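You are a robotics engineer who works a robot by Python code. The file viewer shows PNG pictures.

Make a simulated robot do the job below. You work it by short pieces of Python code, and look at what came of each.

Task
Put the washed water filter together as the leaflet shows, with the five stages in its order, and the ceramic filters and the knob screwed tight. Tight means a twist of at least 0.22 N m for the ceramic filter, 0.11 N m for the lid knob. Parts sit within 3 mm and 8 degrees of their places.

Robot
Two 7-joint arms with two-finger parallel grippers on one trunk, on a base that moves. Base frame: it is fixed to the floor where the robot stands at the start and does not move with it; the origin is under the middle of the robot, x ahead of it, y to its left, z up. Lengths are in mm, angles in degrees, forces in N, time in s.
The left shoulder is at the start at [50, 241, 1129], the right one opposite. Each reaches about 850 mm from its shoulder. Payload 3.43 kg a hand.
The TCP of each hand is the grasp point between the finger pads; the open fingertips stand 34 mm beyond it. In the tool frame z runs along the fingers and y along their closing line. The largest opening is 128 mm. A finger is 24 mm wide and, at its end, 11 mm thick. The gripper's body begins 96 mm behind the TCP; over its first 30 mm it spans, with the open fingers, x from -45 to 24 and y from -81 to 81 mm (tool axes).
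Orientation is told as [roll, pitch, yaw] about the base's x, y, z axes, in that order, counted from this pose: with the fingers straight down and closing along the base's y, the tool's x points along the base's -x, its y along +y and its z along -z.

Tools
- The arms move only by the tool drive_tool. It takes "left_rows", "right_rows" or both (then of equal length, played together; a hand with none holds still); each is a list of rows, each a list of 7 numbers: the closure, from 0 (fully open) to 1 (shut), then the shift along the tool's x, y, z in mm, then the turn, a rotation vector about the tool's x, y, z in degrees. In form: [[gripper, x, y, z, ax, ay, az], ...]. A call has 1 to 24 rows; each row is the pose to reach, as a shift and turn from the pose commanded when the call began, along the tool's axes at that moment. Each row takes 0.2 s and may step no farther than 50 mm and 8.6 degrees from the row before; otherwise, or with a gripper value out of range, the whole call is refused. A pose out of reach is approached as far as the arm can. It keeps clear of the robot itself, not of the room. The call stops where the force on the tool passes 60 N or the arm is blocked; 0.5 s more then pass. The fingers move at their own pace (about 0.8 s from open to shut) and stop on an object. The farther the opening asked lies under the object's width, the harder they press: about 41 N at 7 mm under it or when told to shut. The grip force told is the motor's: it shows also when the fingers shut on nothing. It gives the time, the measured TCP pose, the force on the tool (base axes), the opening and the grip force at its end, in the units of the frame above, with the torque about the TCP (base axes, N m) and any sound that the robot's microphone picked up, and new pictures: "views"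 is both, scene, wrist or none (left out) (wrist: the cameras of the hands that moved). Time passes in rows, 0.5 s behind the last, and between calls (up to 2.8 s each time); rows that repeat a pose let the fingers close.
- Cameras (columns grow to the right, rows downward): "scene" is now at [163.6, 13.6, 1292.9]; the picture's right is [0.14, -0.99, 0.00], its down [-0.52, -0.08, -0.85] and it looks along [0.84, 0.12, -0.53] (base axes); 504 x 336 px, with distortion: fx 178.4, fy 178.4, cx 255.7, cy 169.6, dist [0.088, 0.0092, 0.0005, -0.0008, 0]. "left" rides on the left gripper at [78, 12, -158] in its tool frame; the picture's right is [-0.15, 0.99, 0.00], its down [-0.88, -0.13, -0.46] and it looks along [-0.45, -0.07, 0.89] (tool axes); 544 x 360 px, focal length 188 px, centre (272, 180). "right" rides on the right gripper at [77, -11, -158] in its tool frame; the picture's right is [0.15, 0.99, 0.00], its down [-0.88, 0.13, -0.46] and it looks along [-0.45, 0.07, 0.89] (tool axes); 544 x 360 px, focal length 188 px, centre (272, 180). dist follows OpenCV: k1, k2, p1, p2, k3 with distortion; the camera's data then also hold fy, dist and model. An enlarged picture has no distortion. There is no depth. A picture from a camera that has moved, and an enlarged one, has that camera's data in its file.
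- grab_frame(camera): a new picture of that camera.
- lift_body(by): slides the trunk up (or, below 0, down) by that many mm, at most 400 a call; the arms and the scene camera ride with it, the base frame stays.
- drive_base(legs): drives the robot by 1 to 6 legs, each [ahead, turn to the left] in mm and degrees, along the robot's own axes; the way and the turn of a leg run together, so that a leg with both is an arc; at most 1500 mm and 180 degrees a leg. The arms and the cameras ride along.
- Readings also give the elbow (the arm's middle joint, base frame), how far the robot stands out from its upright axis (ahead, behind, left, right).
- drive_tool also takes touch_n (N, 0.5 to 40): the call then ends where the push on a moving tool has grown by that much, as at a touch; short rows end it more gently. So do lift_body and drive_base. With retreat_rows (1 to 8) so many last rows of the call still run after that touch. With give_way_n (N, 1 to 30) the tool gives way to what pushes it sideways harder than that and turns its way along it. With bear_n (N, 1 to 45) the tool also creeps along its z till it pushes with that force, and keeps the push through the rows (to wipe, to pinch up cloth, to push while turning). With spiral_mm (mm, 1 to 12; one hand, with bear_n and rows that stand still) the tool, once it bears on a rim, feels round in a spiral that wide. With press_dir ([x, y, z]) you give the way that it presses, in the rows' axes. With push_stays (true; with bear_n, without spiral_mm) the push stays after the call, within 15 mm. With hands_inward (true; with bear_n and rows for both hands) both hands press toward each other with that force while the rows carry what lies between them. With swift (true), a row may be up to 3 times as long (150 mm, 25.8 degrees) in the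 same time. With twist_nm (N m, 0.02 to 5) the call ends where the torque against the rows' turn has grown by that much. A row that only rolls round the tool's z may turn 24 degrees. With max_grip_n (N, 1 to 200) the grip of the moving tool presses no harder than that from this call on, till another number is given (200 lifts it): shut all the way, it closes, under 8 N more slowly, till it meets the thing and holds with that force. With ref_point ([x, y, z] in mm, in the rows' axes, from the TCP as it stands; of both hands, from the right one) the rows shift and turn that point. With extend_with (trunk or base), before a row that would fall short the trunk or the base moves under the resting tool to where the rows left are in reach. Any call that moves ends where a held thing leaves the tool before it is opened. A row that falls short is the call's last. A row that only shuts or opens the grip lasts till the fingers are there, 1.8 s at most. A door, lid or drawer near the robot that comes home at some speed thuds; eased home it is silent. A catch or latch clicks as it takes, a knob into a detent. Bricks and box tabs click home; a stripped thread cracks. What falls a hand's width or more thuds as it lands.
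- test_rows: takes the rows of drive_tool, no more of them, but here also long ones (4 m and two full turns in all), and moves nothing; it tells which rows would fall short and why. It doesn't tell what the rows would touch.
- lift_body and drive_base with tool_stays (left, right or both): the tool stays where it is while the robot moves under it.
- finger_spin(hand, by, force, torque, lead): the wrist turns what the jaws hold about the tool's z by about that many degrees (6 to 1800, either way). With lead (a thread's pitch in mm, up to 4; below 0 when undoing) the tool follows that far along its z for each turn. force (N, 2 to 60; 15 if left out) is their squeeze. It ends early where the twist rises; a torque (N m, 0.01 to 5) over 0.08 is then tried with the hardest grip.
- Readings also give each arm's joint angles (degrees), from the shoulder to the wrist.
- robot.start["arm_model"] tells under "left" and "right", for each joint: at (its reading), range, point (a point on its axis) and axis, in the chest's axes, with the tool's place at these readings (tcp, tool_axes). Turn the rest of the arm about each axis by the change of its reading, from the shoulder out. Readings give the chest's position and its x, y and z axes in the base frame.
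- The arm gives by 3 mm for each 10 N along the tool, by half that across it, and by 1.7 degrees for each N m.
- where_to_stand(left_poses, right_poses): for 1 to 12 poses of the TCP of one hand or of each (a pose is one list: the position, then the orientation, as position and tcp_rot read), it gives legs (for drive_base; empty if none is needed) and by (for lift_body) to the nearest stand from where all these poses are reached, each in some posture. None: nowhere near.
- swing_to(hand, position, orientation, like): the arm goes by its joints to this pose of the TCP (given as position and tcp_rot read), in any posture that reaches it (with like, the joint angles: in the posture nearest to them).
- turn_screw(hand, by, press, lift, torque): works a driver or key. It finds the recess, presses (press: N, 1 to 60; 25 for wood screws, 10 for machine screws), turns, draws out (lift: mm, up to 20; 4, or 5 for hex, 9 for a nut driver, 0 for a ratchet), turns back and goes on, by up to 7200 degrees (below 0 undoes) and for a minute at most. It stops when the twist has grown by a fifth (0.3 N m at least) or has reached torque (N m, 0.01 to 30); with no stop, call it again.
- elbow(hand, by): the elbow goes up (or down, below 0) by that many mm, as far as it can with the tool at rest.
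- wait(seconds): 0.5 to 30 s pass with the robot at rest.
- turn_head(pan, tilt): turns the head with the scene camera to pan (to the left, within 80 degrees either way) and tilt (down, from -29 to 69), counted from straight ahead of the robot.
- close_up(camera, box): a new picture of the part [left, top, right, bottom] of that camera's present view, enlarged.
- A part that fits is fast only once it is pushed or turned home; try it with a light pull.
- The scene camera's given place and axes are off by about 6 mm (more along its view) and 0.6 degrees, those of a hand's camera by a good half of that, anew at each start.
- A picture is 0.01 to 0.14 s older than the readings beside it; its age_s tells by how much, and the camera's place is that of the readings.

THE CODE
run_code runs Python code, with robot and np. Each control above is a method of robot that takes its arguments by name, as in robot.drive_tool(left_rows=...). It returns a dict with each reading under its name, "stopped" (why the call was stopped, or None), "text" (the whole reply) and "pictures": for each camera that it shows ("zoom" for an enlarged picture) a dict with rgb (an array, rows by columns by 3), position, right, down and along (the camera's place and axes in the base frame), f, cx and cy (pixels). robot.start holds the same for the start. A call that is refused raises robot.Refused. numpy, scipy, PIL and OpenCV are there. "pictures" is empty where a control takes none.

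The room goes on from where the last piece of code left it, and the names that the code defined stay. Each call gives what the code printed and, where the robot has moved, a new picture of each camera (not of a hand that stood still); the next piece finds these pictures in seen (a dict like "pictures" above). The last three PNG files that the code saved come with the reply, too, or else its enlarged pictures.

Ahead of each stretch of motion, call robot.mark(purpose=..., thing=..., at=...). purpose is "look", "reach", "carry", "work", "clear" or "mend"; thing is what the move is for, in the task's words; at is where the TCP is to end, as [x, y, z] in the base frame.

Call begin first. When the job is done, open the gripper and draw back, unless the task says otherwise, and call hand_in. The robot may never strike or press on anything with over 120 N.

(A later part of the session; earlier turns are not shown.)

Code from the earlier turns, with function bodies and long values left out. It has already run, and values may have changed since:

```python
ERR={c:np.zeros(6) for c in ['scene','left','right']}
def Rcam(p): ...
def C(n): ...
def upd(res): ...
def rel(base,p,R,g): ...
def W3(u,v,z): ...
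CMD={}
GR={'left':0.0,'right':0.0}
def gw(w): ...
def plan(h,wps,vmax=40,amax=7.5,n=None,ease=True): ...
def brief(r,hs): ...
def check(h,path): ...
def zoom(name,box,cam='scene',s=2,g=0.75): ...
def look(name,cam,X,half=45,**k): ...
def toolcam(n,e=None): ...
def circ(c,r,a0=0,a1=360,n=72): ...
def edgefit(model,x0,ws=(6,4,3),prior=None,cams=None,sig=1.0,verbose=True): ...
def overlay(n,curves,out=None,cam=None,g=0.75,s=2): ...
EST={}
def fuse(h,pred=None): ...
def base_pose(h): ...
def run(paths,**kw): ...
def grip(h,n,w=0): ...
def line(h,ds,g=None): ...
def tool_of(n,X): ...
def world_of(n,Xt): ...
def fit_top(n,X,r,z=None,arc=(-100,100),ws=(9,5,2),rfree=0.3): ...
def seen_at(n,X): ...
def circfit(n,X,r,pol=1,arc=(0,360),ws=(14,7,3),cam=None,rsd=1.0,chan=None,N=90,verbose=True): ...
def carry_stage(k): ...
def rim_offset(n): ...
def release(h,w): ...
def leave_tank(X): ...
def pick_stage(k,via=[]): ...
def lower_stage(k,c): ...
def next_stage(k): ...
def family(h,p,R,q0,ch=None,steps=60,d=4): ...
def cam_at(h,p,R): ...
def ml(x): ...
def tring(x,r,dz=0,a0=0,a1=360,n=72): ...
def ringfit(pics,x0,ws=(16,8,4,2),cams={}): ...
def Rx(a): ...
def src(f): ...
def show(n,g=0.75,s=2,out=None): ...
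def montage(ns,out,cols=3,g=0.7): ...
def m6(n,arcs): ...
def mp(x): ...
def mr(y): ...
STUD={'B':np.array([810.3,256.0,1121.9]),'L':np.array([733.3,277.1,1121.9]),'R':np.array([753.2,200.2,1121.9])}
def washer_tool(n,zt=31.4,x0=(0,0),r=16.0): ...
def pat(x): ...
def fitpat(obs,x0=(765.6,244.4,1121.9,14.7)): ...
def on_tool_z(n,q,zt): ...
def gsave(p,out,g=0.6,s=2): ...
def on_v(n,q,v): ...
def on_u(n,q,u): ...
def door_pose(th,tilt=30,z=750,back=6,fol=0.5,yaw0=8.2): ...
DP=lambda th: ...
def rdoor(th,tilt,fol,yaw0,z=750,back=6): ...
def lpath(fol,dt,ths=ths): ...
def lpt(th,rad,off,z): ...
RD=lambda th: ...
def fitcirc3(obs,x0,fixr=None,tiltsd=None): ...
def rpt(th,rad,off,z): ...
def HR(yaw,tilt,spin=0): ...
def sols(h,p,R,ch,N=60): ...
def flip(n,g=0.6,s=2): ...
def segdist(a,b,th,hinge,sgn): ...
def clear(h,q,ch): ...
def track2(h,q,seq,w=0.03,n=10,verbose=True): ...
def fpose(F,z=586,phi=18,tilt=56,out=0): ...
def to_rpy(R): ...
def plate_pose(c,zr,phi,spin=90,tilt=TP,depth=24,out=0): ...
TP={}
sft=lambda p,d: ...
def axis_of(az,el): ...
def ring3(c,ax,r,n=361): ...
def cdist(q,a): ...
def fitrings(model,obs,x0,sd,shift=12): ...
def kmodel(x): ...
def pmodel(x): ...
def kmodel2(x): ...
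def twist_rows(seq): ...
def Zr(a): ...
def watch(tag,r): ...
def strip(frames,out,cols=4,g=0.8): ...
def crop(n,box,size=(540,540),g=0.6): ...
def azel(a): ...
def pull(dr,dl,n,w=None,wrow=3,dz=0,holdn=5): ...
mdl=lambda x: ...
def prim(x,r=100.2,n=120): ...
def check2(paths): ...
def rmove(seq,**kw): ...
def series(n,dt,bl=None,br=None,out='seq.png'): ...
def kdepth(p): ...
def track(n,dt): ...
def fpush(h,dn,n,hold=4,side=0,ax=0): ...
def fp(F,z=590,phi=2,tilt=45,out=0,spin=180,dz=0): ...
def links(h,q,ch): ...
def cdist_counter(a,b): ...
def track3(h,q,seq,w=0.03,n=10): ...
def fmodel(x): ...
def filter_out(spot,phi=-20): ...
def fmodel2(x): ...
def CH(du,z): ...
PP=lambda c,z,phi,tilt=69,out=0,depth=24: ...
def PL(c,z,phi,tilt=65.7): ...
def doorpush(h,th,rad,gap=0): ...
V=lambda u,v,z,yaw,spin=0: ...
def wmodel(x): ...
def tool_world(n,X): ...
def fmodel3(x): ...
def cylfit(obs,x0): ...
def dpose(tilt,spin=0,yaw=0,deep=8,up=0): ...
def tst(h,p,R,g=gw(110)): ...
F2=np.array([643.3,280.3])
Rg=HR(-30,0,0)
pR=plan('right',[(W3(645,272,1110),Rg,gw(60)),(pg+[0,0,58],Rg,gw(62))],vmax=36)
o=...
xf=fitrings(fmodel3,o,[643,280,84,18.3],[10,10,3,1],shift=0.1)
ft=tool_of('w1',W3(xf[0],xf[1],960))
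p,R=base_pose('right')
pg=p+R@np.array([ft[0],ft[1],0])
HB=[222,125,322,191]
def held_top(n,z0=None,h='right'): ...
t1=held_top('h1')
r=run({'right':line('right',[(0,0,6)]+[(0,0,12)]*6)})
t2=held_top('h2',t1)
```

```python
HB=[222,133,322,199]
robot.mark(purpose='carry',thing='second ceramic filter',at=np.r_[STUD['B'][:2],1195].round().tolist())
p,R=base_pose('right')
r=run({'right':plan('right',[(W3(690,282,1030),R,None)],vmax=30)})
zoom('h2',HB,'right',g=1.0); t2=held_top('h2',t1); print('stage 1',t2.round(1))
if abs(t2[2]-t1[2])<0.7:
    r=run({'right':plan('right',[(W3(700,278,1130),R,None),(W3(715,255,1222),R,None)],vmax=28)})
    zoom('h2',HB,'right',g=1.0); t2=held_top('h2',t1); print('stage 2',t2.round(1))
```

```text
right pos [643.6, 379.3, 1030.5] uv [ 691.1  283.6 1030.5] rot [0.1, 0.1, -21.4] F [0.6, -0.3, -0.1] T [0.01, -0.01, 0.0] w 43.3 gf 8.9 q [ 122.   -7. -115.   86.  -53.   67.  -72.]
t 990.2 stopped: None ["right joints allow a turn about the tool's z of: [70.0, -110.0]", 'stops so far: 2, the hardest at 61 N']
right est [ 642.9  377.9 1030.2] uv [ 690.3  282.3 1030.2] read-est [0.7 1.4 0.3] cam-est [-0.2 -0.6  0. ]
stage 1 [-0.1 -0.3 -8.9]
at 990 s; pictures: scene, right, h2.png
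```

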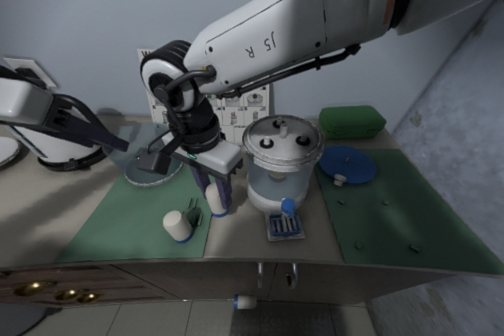

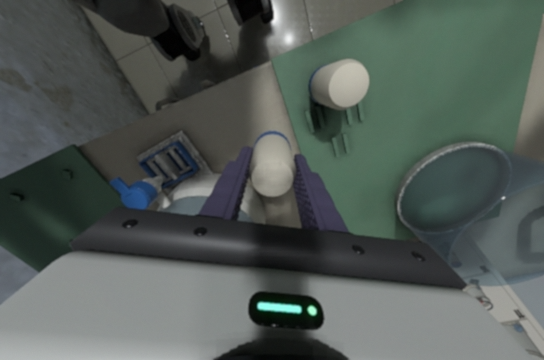

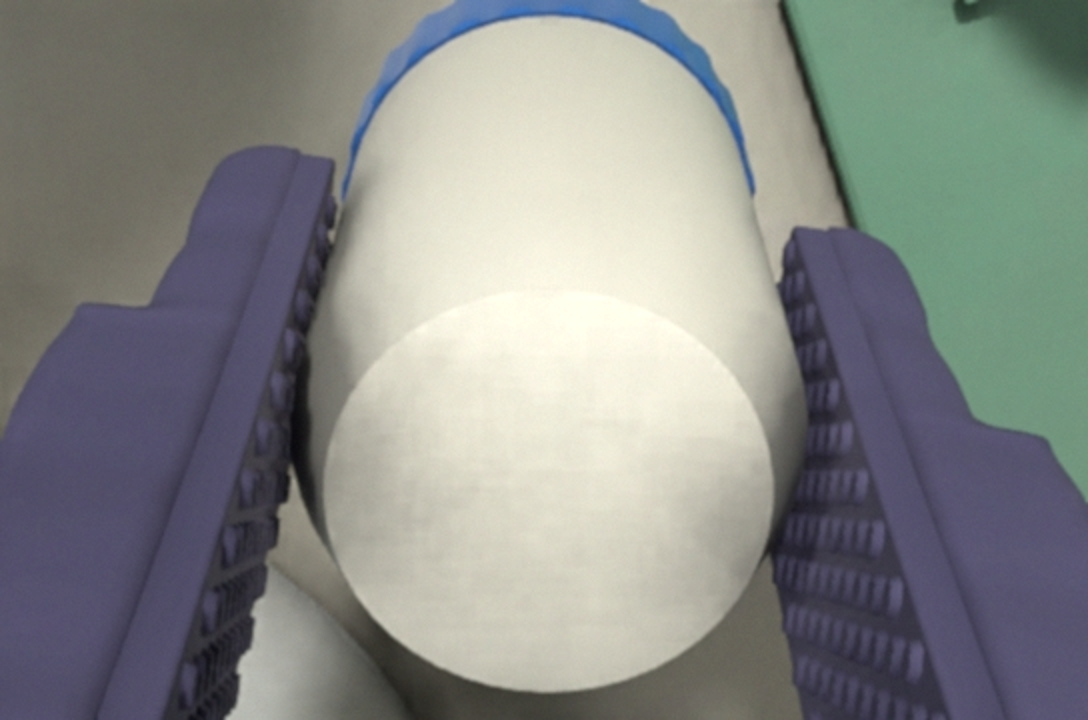

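```python
for k in range(2):
    r=upd(robot.wait(seconds=0.5)); zoom('h2',HB,'right',g=1.0); t2=held_top('h2',t2); print(r['clock'],t2.round(2),r['right_gripper_width'],r['right_finger_force'],r['right_contact_force'],r['right_torque'])
```

```text
990.7 [-0.16 -0.26 -8.9 ] 43.3 9.1 [-0.1, 0.2, -1.3] [-0.02, -0.01, -0.03]
991.2 [-0.15 -0.26 -8.91] 43.3 8.6 [-0.2, -0.3, -2.1] [0.0, 0.02, 0.01]
at 991 s; pictures: scene, h2.png
```

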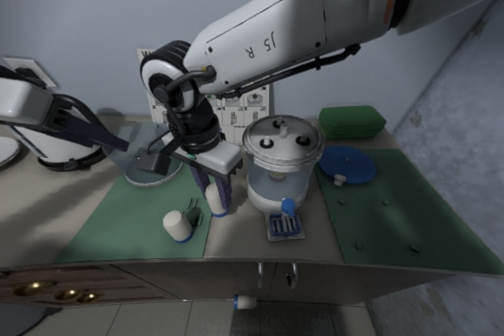

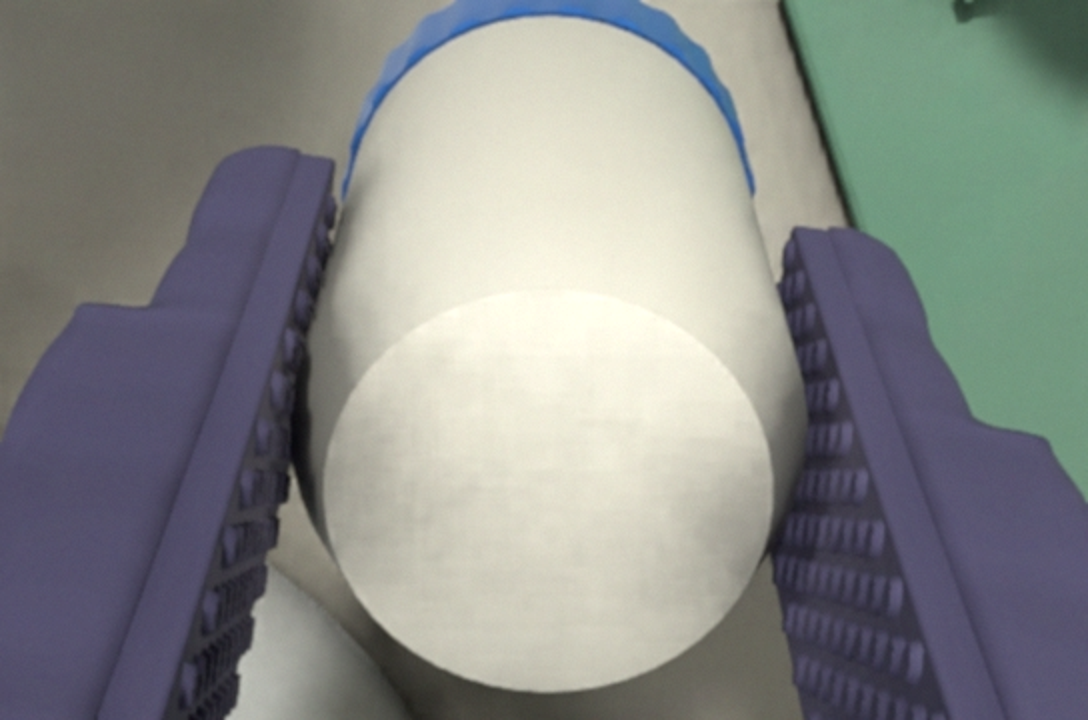

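```python
def stage(h,wps,ref,vmax=18,tol=2.5):
    global HB
    r=run({h:plan(h,wps,vmax=vmax,amax=4)})
    zoom('h2',HB,h,g=1.0); t=held_top('h2',ref); print('   held',t.round(1),r[h+'_gripper_width']); return t,abs(t[2]-ref[2])<tol and not r['stopped']
p,R=base_pose('right')
t2,ok=stage('right',[(W3(702,276,1125),R,None)],t2)
if ok: t2,ok=stage('right',[(W3(712,262,1205),R,None),(W3(745,228,1224),R,None)],t2)
if ok:
    ps=np.r_[STUD['B'][:2],1122+(84.5+t2[2])+6]; Rs=HR(-30,0,0); print(ps)
    t2,ok=stage('right',[(W3(815,165,1222),Rs,None),(ps+W3(-4,4,12),Rs,None),(ps,Rs,None)],t2)
    look('w1','right',STUD['B']+[0,0,10],half=85,g=0.8); look('w2','scene',STUD['B']+[0,0,8],half=24,g=0.9)
```

```text
right pos [656.2, 374.3, 1125.0] uv [ 702.9  276.9 1125. ] rot [0.2, 0.0, -21.4] F [0.1, -0.2, -1.2] T [0.02, 0.0, 0.03] w 43.3 gf 9.4 q [ 129.   -4. -109.   79.  -47.   79.  -77.]
t 993.2 stopped: None ["right joints allow a turn about the tool's z of: [130.0, -100.0]", 'stops so far: 2, the hardest at 61 N']
right est [ 655.7  373.6 1124.8] uv [ 702.3  276.3 1124.8] read-est [0.5 0.7 0.2] cam-est [-0.  -0.1 -0.5]
   held [-0.2 -0.2 -8.9] 43.3
right pos [704.9, 332.4, 1224.6] uv [ 745.1  228.5 1224.6] rot [0.2, 0.1, -21.4] F [0.0, -0.1, -1.6] T [0.02, -0.01, 0.0] w 43.3 gf 9.3 q [ 132.    0. -106.   66.  -46.   95.  -88.]
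t 995.5 stopped: None ["right joints allow a turn about the tool's z of: [280.0, -90.0]", 'stops so far: 2, the hardest at 61 N']
right est [ 704.6  331.7 1224.3] uv [ 744.7  227.8 1224.3] read-est [0.3 0.7 0.3] cam-est [-0.6 -0.9  0.2]
   held [-0.2 -0.3 -8.9] 43.3
[ 810.3   256.   1203.64]
right pos [812.5, 256.3, 1204.4] uv [ 840.7  137.8 1204.4] rot [0.2, 0.1, -21.4] F [-0.5, 0.6, -1.9] T [-0.03, 0.01, -0.01] w 43.3 gf 8.9 q [ 125.    5. -112.   54.  -52.   98. -106.]
t 998.0 stopped: None ["right joints allow a turn about the tool's z of: [290.0, -70.0]", 'stops so far: 2, the hardest at 61 N']
right est [ 811.4  255.8 1203.8] uv [ 839.6  137.5 1203.8] read-est [1.1 0.5 0.6] cam-est [ 0.5 -0.6 -0.3]
   held [-0.2 -0.3 -8.8] 43.3
at 998 s; pictures: scene, right, h2.png, w1.png, w2.png
```

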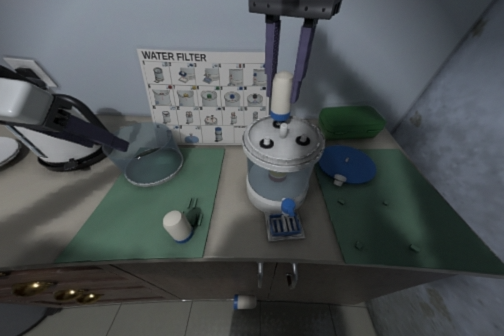

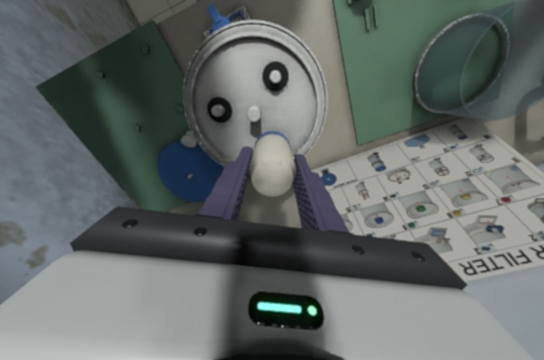

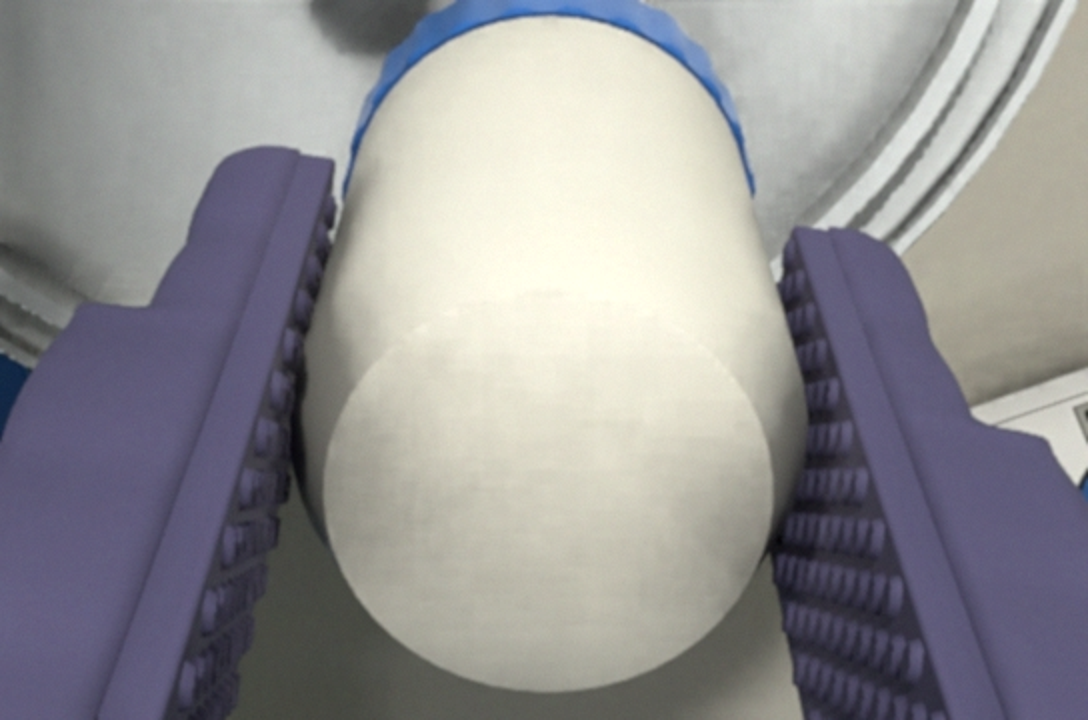

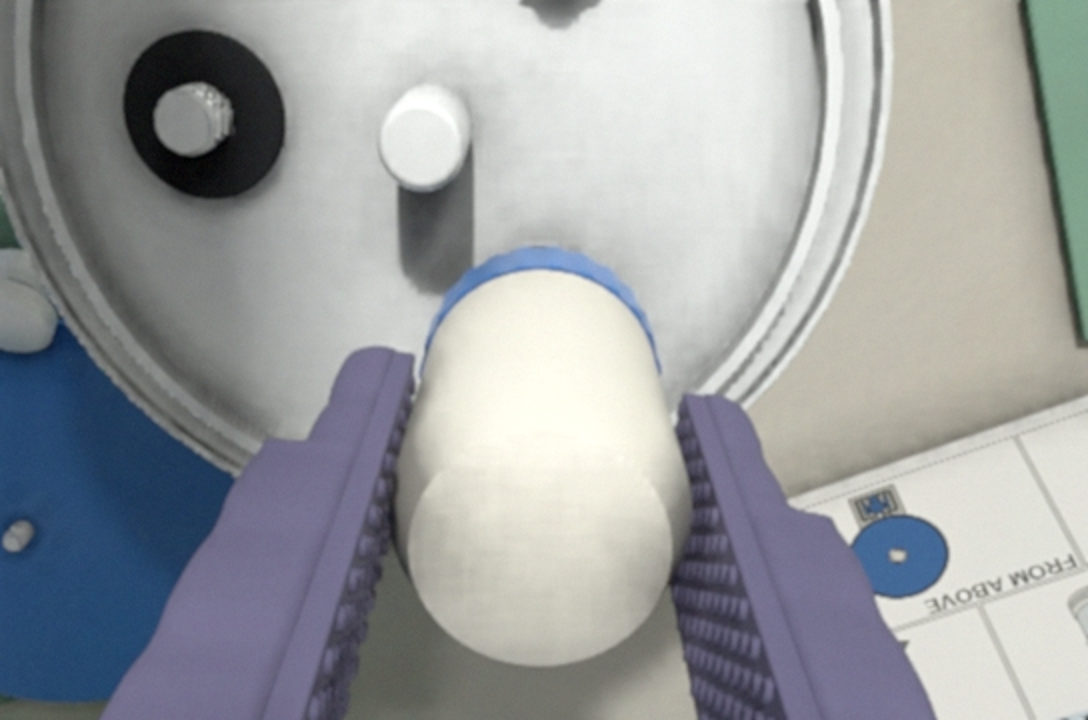

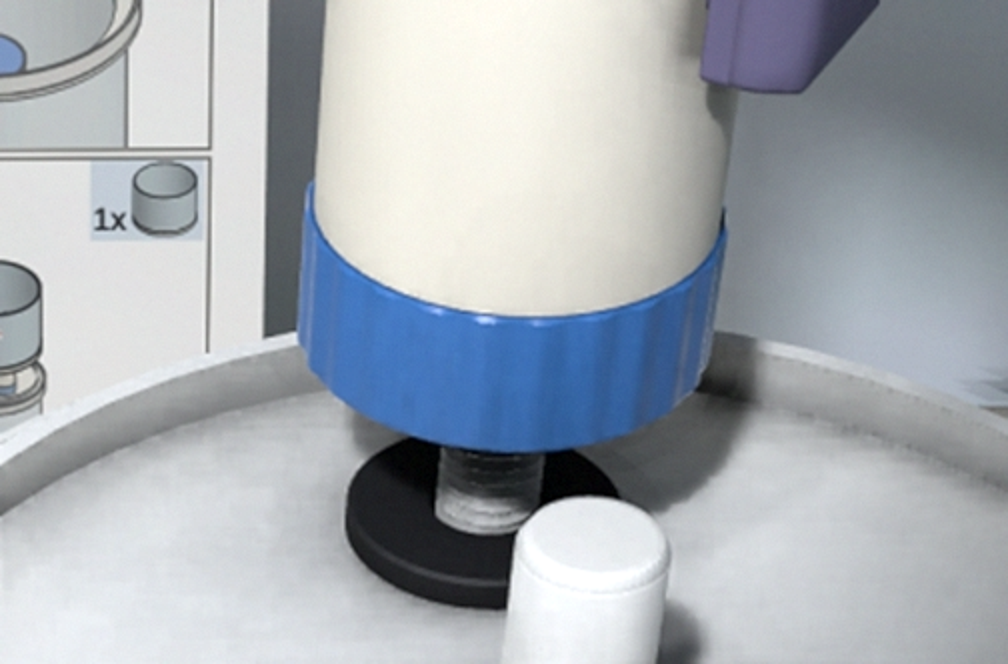

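```python
zoom('w4',[190,55,330,148],'right',g=0.9)
zb=EST['right'][0][2]-(84.5+t2[2]); print('bottom z',zb)
cb=fitrings(lambda x:{'B':ring3(np.r_[x[:2],zb],np.array([0,0,1.]),x[2]),'K':ring3(np.r_[x[:2],zb+15.5],np.array([0,0,1.]),x[3])},[('w2','B',np.array([(298,335),(312,375),(360,415),(430,443),(505,452),(590,443),(660,415),(700,380),(713,350)],float)),('w2','K',np.array([(314,215),(335,260),(400,298),(480,315),(560,316),(650,292),(710,248)],float))],[811,256,23,22.3],[10,10,.5,.5],shift=.1)
sb=fitrings(lambda x:{'W':ring3(np.r_[x[:2],1104],np.array([0,0,1.]),16),'S':ring3(np.r_[x[:2],1107],np.array([0,0,1.]),6)},[('w2','W',np.array([(347,530),(365,565),(420,596),(490,607)],float)),('w2','S',np.array([(436,510),(455,527),(490,534),(515,530)],float))],[811,256],[10,10],shift=.1)
print('scene: stud - collar',(sb-cb[:2]).round(2))
```

```text
bottom z 1128.1204802657987
[812.8 255.5  23.1  22. ] {'w2': [0.0, 0.0]} rms 1.06
[811.4 255.2] {'w2': [0.0, -0.0]} rms 0.24
scene: stud - collar [-1.44 -0.28]
at 998 s; pictures: w4.png
```

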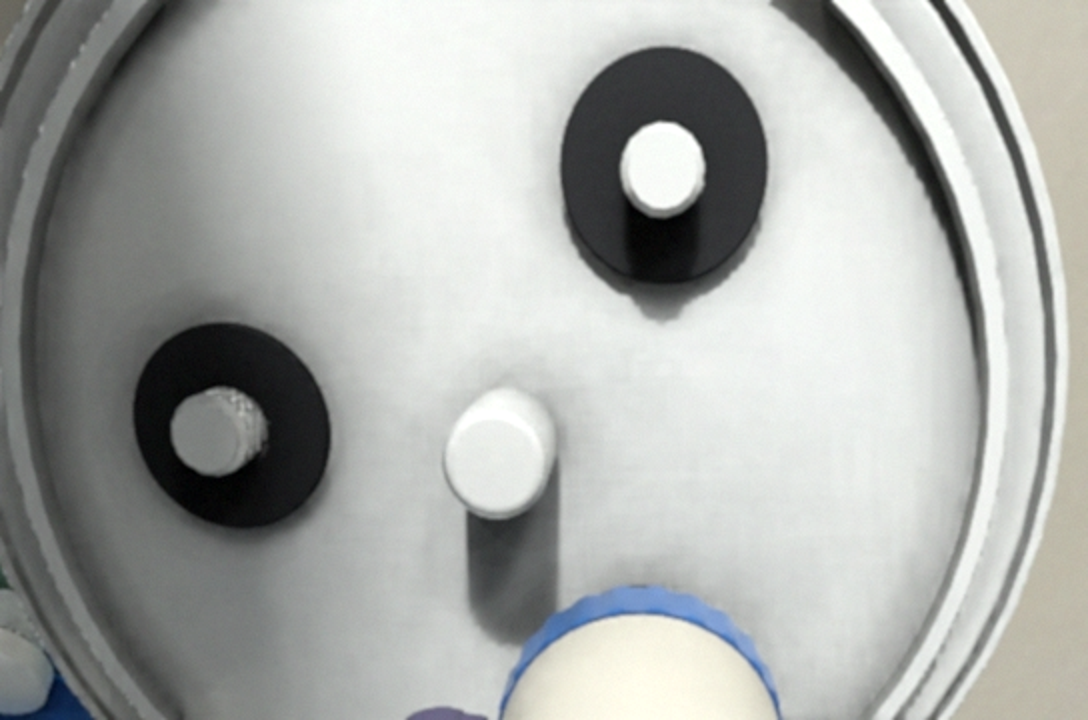

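```python
PATT=fitpat([('w4','L',(663,170)),('w4','R',(208,433)),('w4','P',(493,466))])
st=tool_of('w4',PATT['B']); print('stud B in tool',st.round(2))
zc=TP['w4'][0][2]-(84.5+t2[2])
cb2=fitrings(lambda x:{'B':ring3(np.r_[x[:2],zc],np.array([0,0,1.]),23),'K':ring3(np.r_[x[:2],zc+15.5],np.array([0,0,1.]),22.2)},[('w4','B',np.array([(527,642),(570,604),(640,586),(710,603),(755,642)],float)),('w4','K',np.array([(510,695),(560,638),(640,614),(720,637),(772,695)],float))],[811,256],[10,10],shift=.1)
ct=tool_of('w4',np.r_[cb2,zc]); print('collar in tool',ct.round(2)); print('world offset',(EST['right'][1]@(st-ct)).round(2))
```

```text
pattern [ 765.31  243.17 1120.78   13.83] [ 0.4  1.5 -1.5  1.4  1.1 -3. ]
stud B in tool [ 1.47 -1.38 82.74]
[811.2 255.1] {'w4': [-0.0, 0.0]} rms 0.16
collar in tool [ 0.7  -0.06 74.79]
world offset [-1.21 -0.94 -7.95]
at 998 s; pictures: none, as the robot has not moved
```

```python
d=np.array([-1.3,-0.6,0])
r=run({'right':line('right',[d+[0,0,-z] for z in (2,4.5,6.5,8.5,10.5,12.5,14.5,16.5,18.5,20.5,22)])},touch_n=3)
zoom('h2',HB,'right',g=1.0); t3=held_top('h2',t2); print('held',t3.round(1),'bottom z',EST['right'][0][2]-(84.5+t3[2]))
look('w2','scene',STUD['B']+[0,0,4],half=24,g=0.9); look('w5','left',STUD['B'],half=40,g=0.8)
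```

```text
right off by [0.4 0.9 7.3]
right pos [810.5, 256.1, 1189.1] uv [ 838.7  137.9 1189.1] rot [0.1, -0.3, -22.0] F [2.3, 0.0, -2.6] T [0.02, -0.09, 0.0] w 43.3 gf 8.9 q [ 124.    7. -112.   57.  -53.   95. -104.]
t 1000.2 stopped: stopped in row 9 (right hand): the force on the tool changed by as much as was asked; the commanded pose now lies on the row's line, as far along as the tool got ["right joints allow a turn about the tool's z of: [290.0, -70.0]", 'stops so far: 2, the hardest at 61 N', "stopped in row 9 (right hand): the force on the tool changed by as much as was asked; the commanded pose now lies on the row's line, as far along as the tool got"]
right est [ 809.6  255.2 1189.2] uv [ 837.7  137.1 1189.2] read-est [ 0.9  0.9 -0.1] cam-est [-0.7 -0.7  0. ]
held [-0.3 -0.2 -8.6] bottom z 1113.2652901229471
at 1000 s; pictures: scene, right, h2.png, w2.png, w5.png
```

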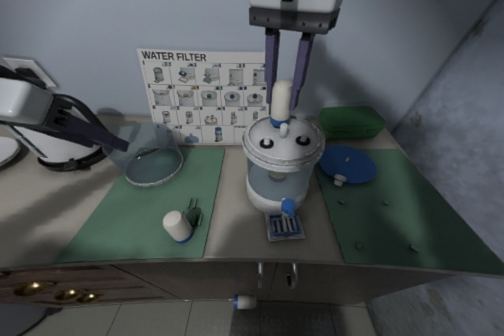

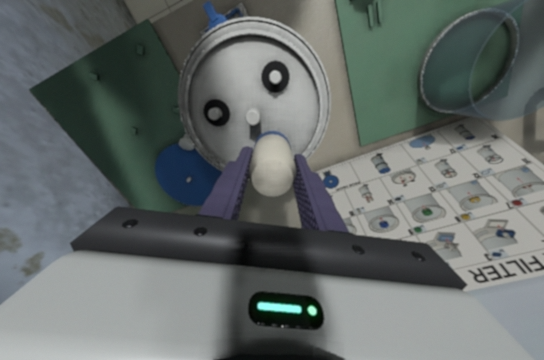

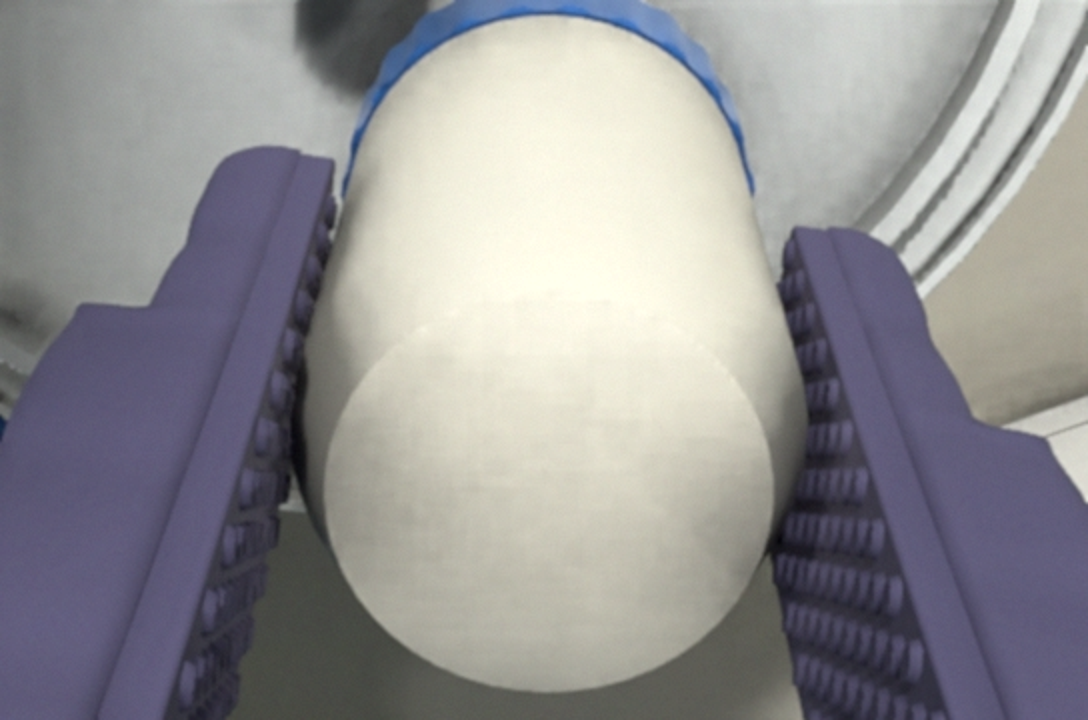

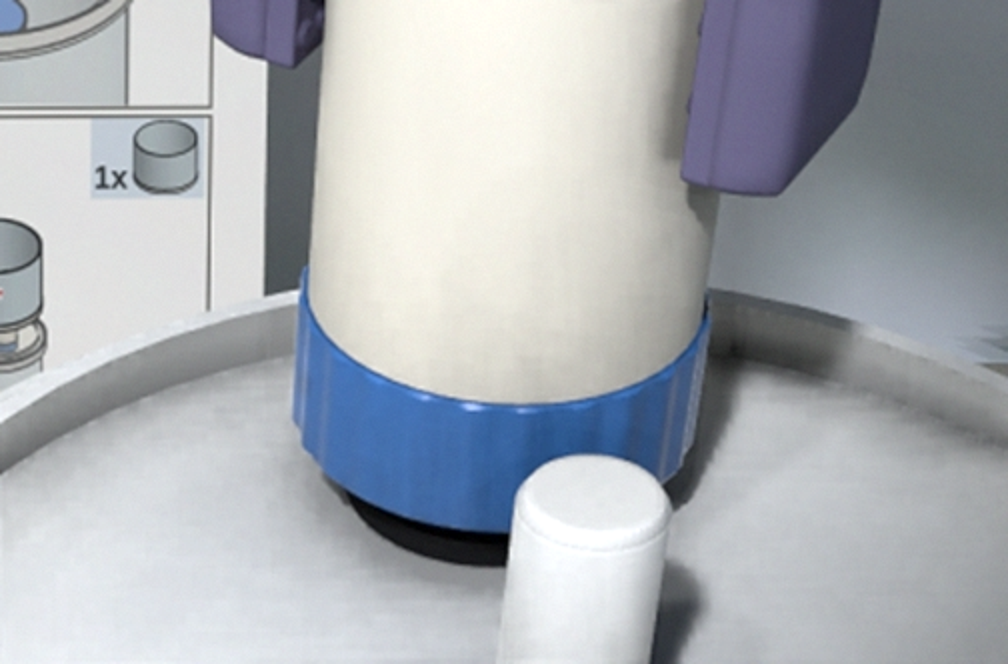

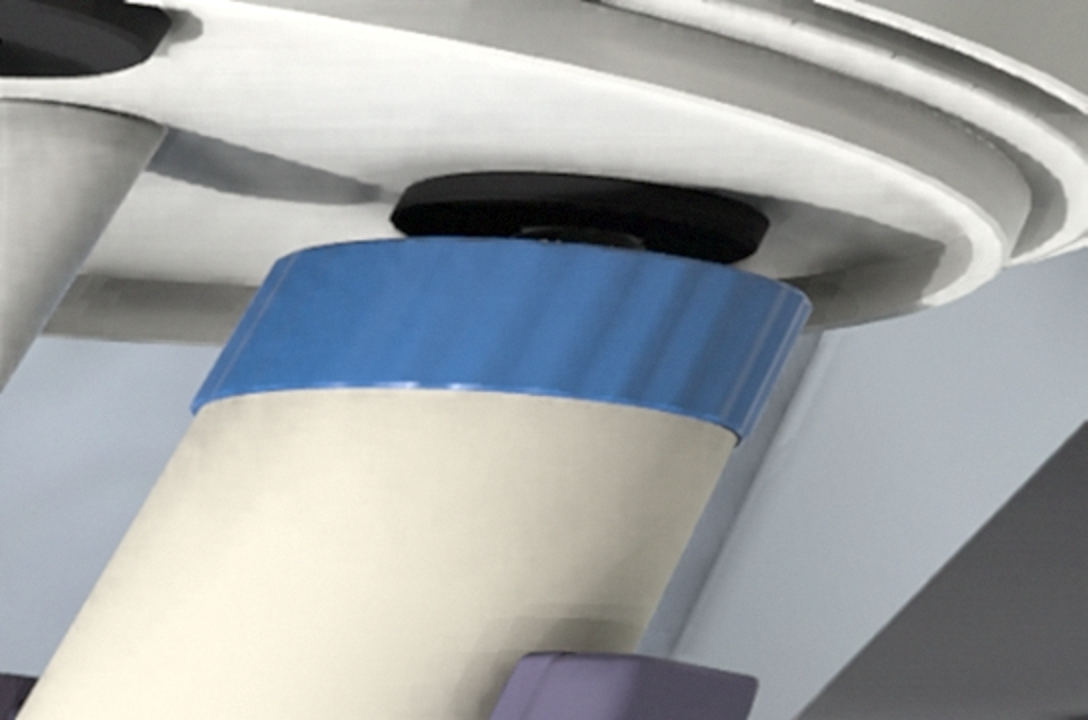

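```python
robot.mark(purpose='work',thing='ceramic filter on the back stud',at=[810,256,1183])
r=upd(robot.finger_spin(hand='right',by=1440,force=12,torque=0.32,lead=2)); brief(r,['right'])
EST.clear(); CMD.clear(); fuse('right'); fuse('left'); GR['right']=gw(r['right_gripper_width'])
look('w2','scene',STUD['B']+[0,0,4],half=24,g=0.9); look('w5','left',STUD['B'],half=40,g=0.8)
```

```text
right pos [811.1, 256.7, 1184.1] uv [ 839.4  138.4 1184.1] rot [0.1, 0.1, -165.2] F [0.3, -0.6, 0.3] T [-0.01, -0.01, -0.03] w 65.1 gf 0.0 q [114.   9. -93.  58. -70. 103.  45.]
t 1072.7 stopped: the twist at the wrist rose to the torque asked for ['stops so far: 2, the hardest at 61 N', 'fingers rolled: 1077.0', 'strokes: 8', 'stopped: the twist at the wrist rose to the torque asked for']
right est [ 810.6  257.4 1184.2] uv [ 839.   139.1 1184.2] read-est [ 0.5 -0.7 -0.1] cam-est [-0.4  0.5  0.1]
left est [ 686.7  630.6 1110. ] uv [ 769.6  526.2 1110. ] read-est [0.5 0.1 0. ] cam-est [-0.4 -0.1 -0. ]
at 1073 s; pictures: scene, right, w2.png, w5.png
```

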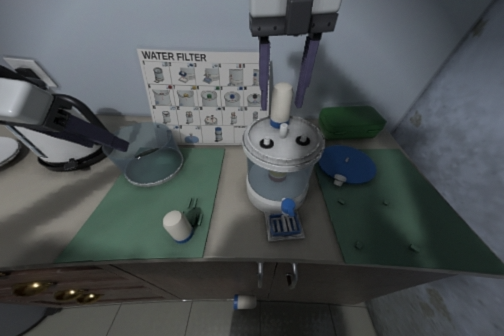

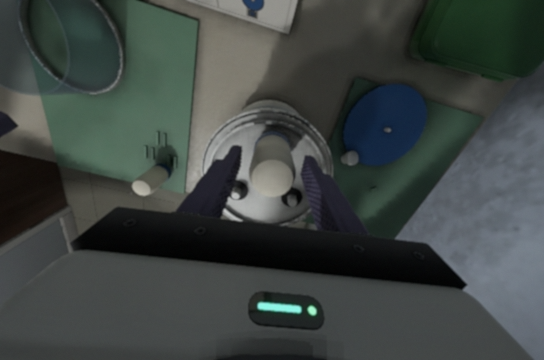

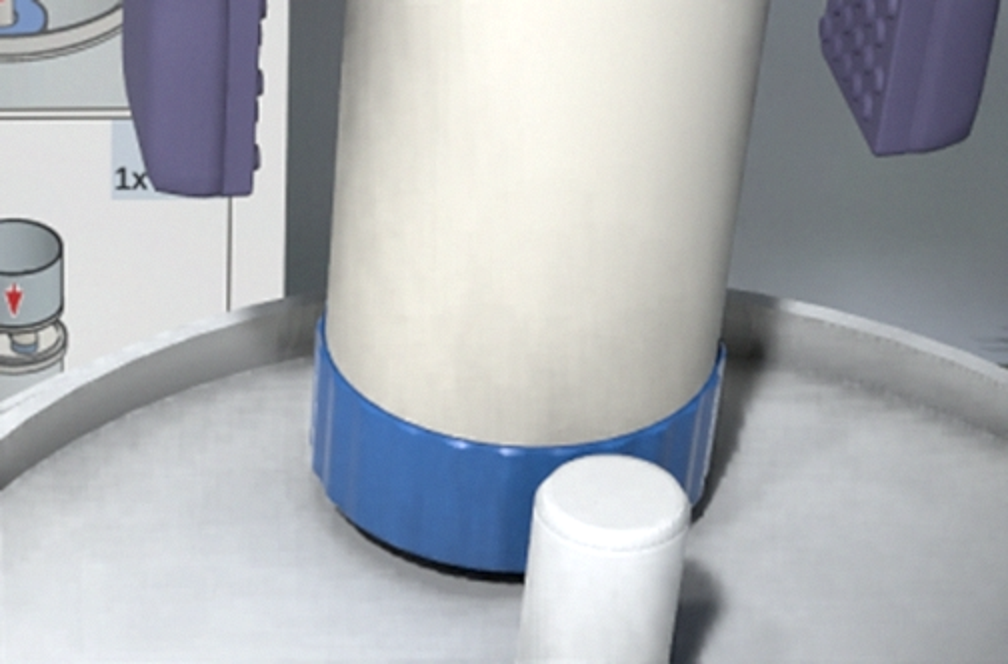

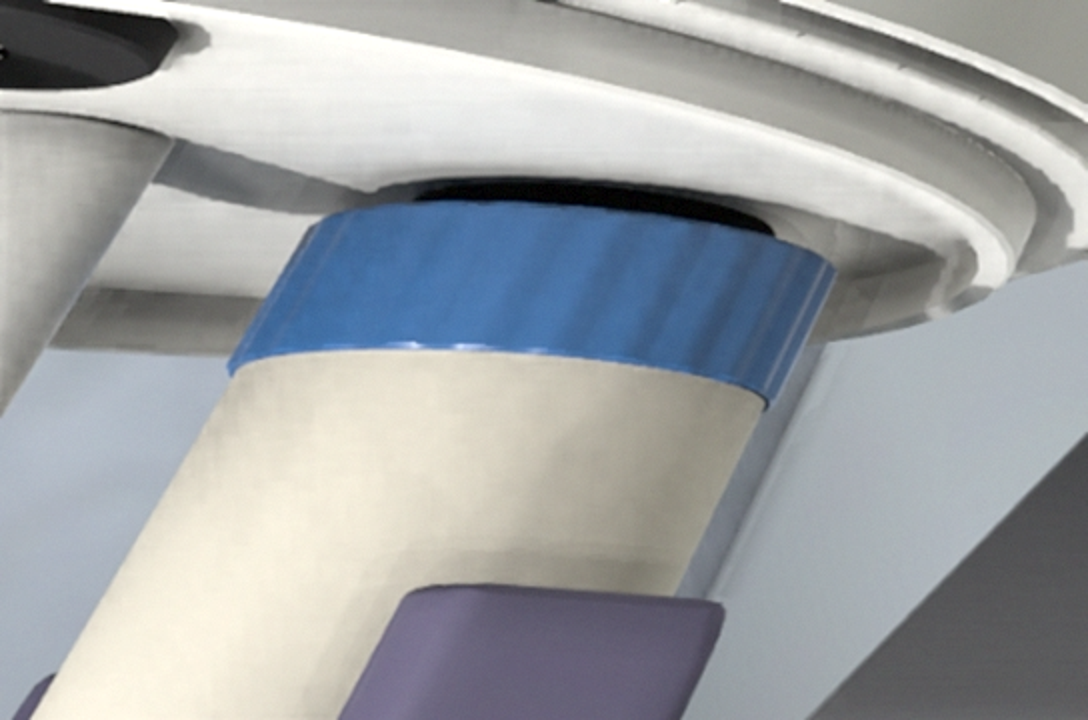

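```python
KN=W3(815,-60,925)
look('k1','scene',KN,half=14,g=0.9); look('k2','right',KN,half=22,g=0.9); look('f0','left',W3(648,373,960),half=70,g=0.9)
```

```text
at 1073 s; pictures: k1.png, k2.png, f0.png
```

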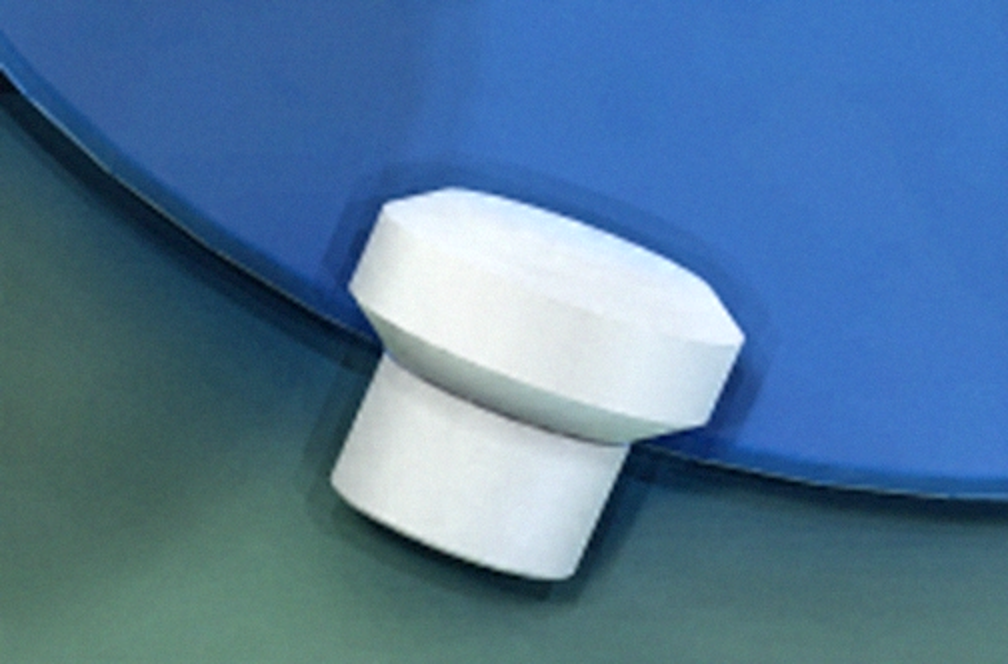

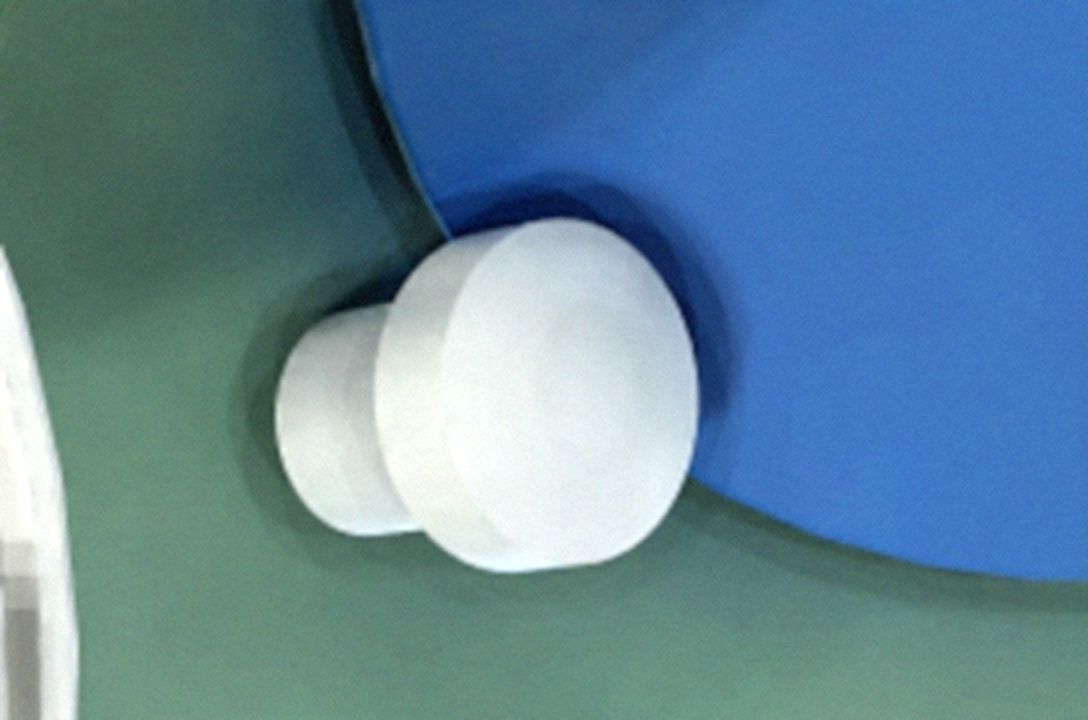

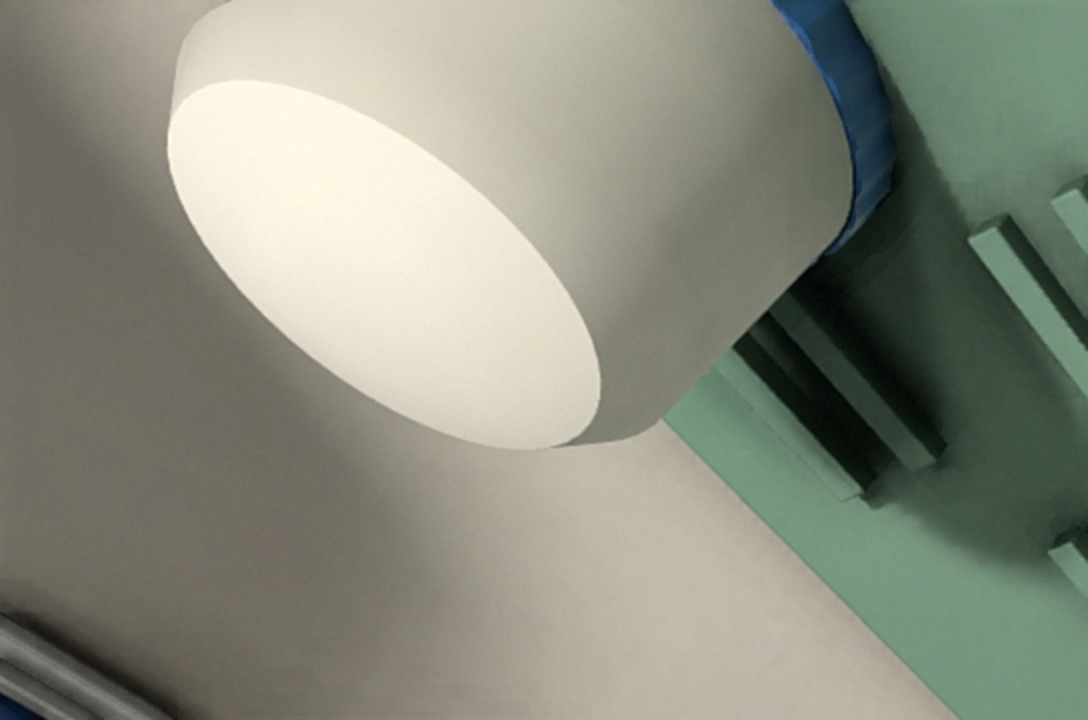

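```python
import inspect
from PIL import Image
for c in ['scene','left','right']:
    p=robot.grab_frame(camera=c)['pictures'][c]
    Image.fromarray(p['rgb']).resize((p['rgb'].shape[1]*2,p['rgb'].shape[0]*2),Image.LANCZOS).save(c+'_now.png')
print(ERR)
```

```text
{'scene': array([ 2.64, -5.52,  0.65, -0.19, -0.12,  0.38]), 'left': array([ 1.13,  3.25,  3.81, -0.17, -0.24,  0.25]), 'right': array([-1.3 ,  2.2 ,  3.42, -0.1 , -0.15, -0.06])}
at 1073 s; pictures: scene_now.png, left_now.png, right_now.png
```

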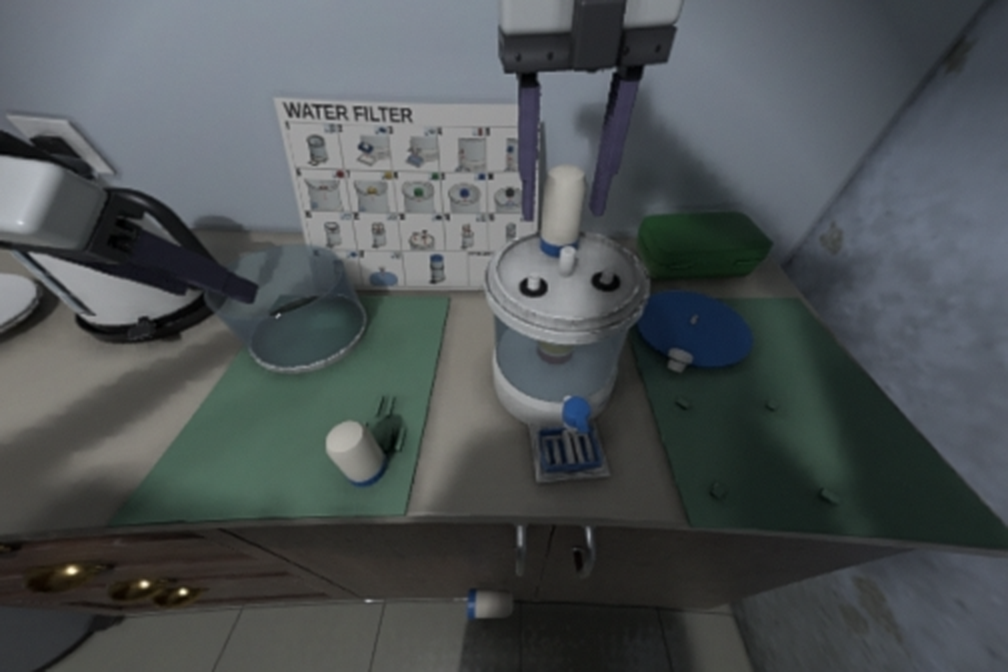

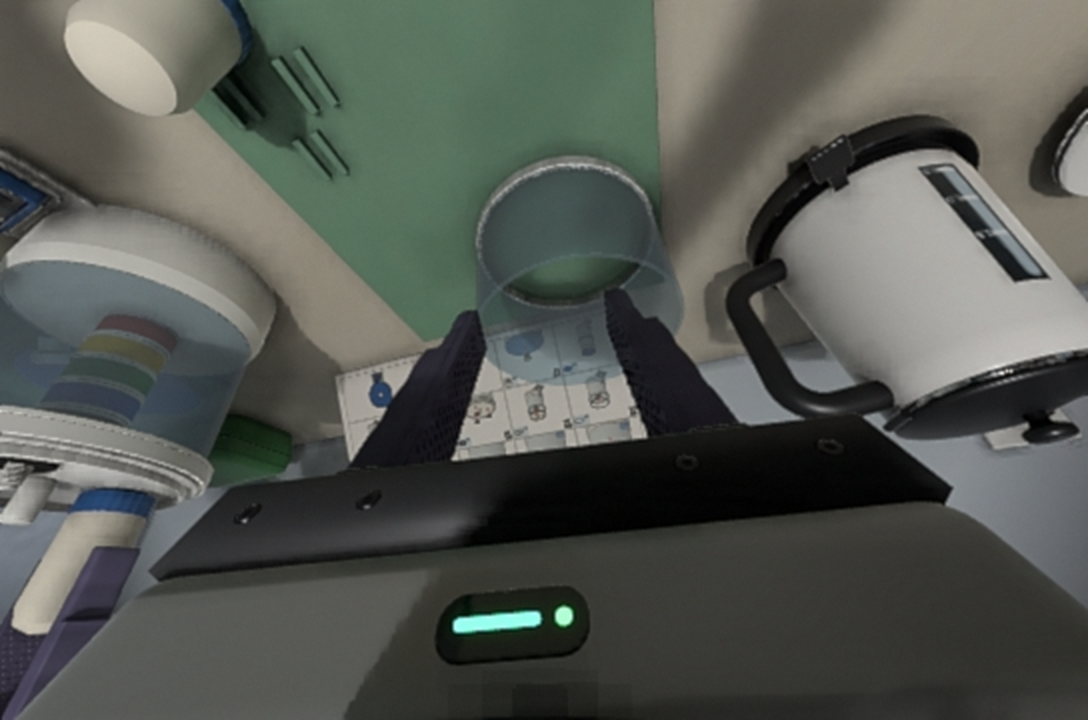

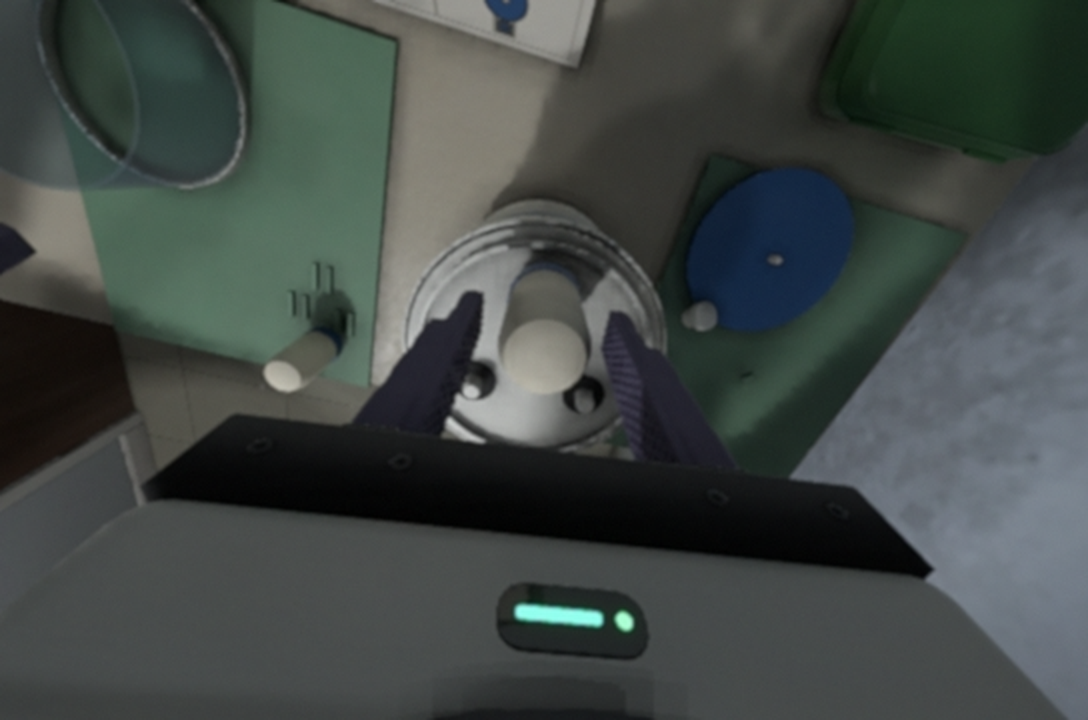

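```python
F0=W3(649,375,950)
look('f0s','scene',F0,half=42); look('f0l','left',F0,half=90); look('f0r','right',F0,half=45)
for n in ['f0s','f0l','f0r']:
    M=fmodel3([649,375,91,18.3]); 
    overlay(n,[circ(W3(649,375,907),23),circ(W3(649,375,907+15.5),23),circ(W3(649,375,907+84.5),18.3)])
```

```text
at 1073 s; pictures: f0s.png, f0l.png, f0r.png
```

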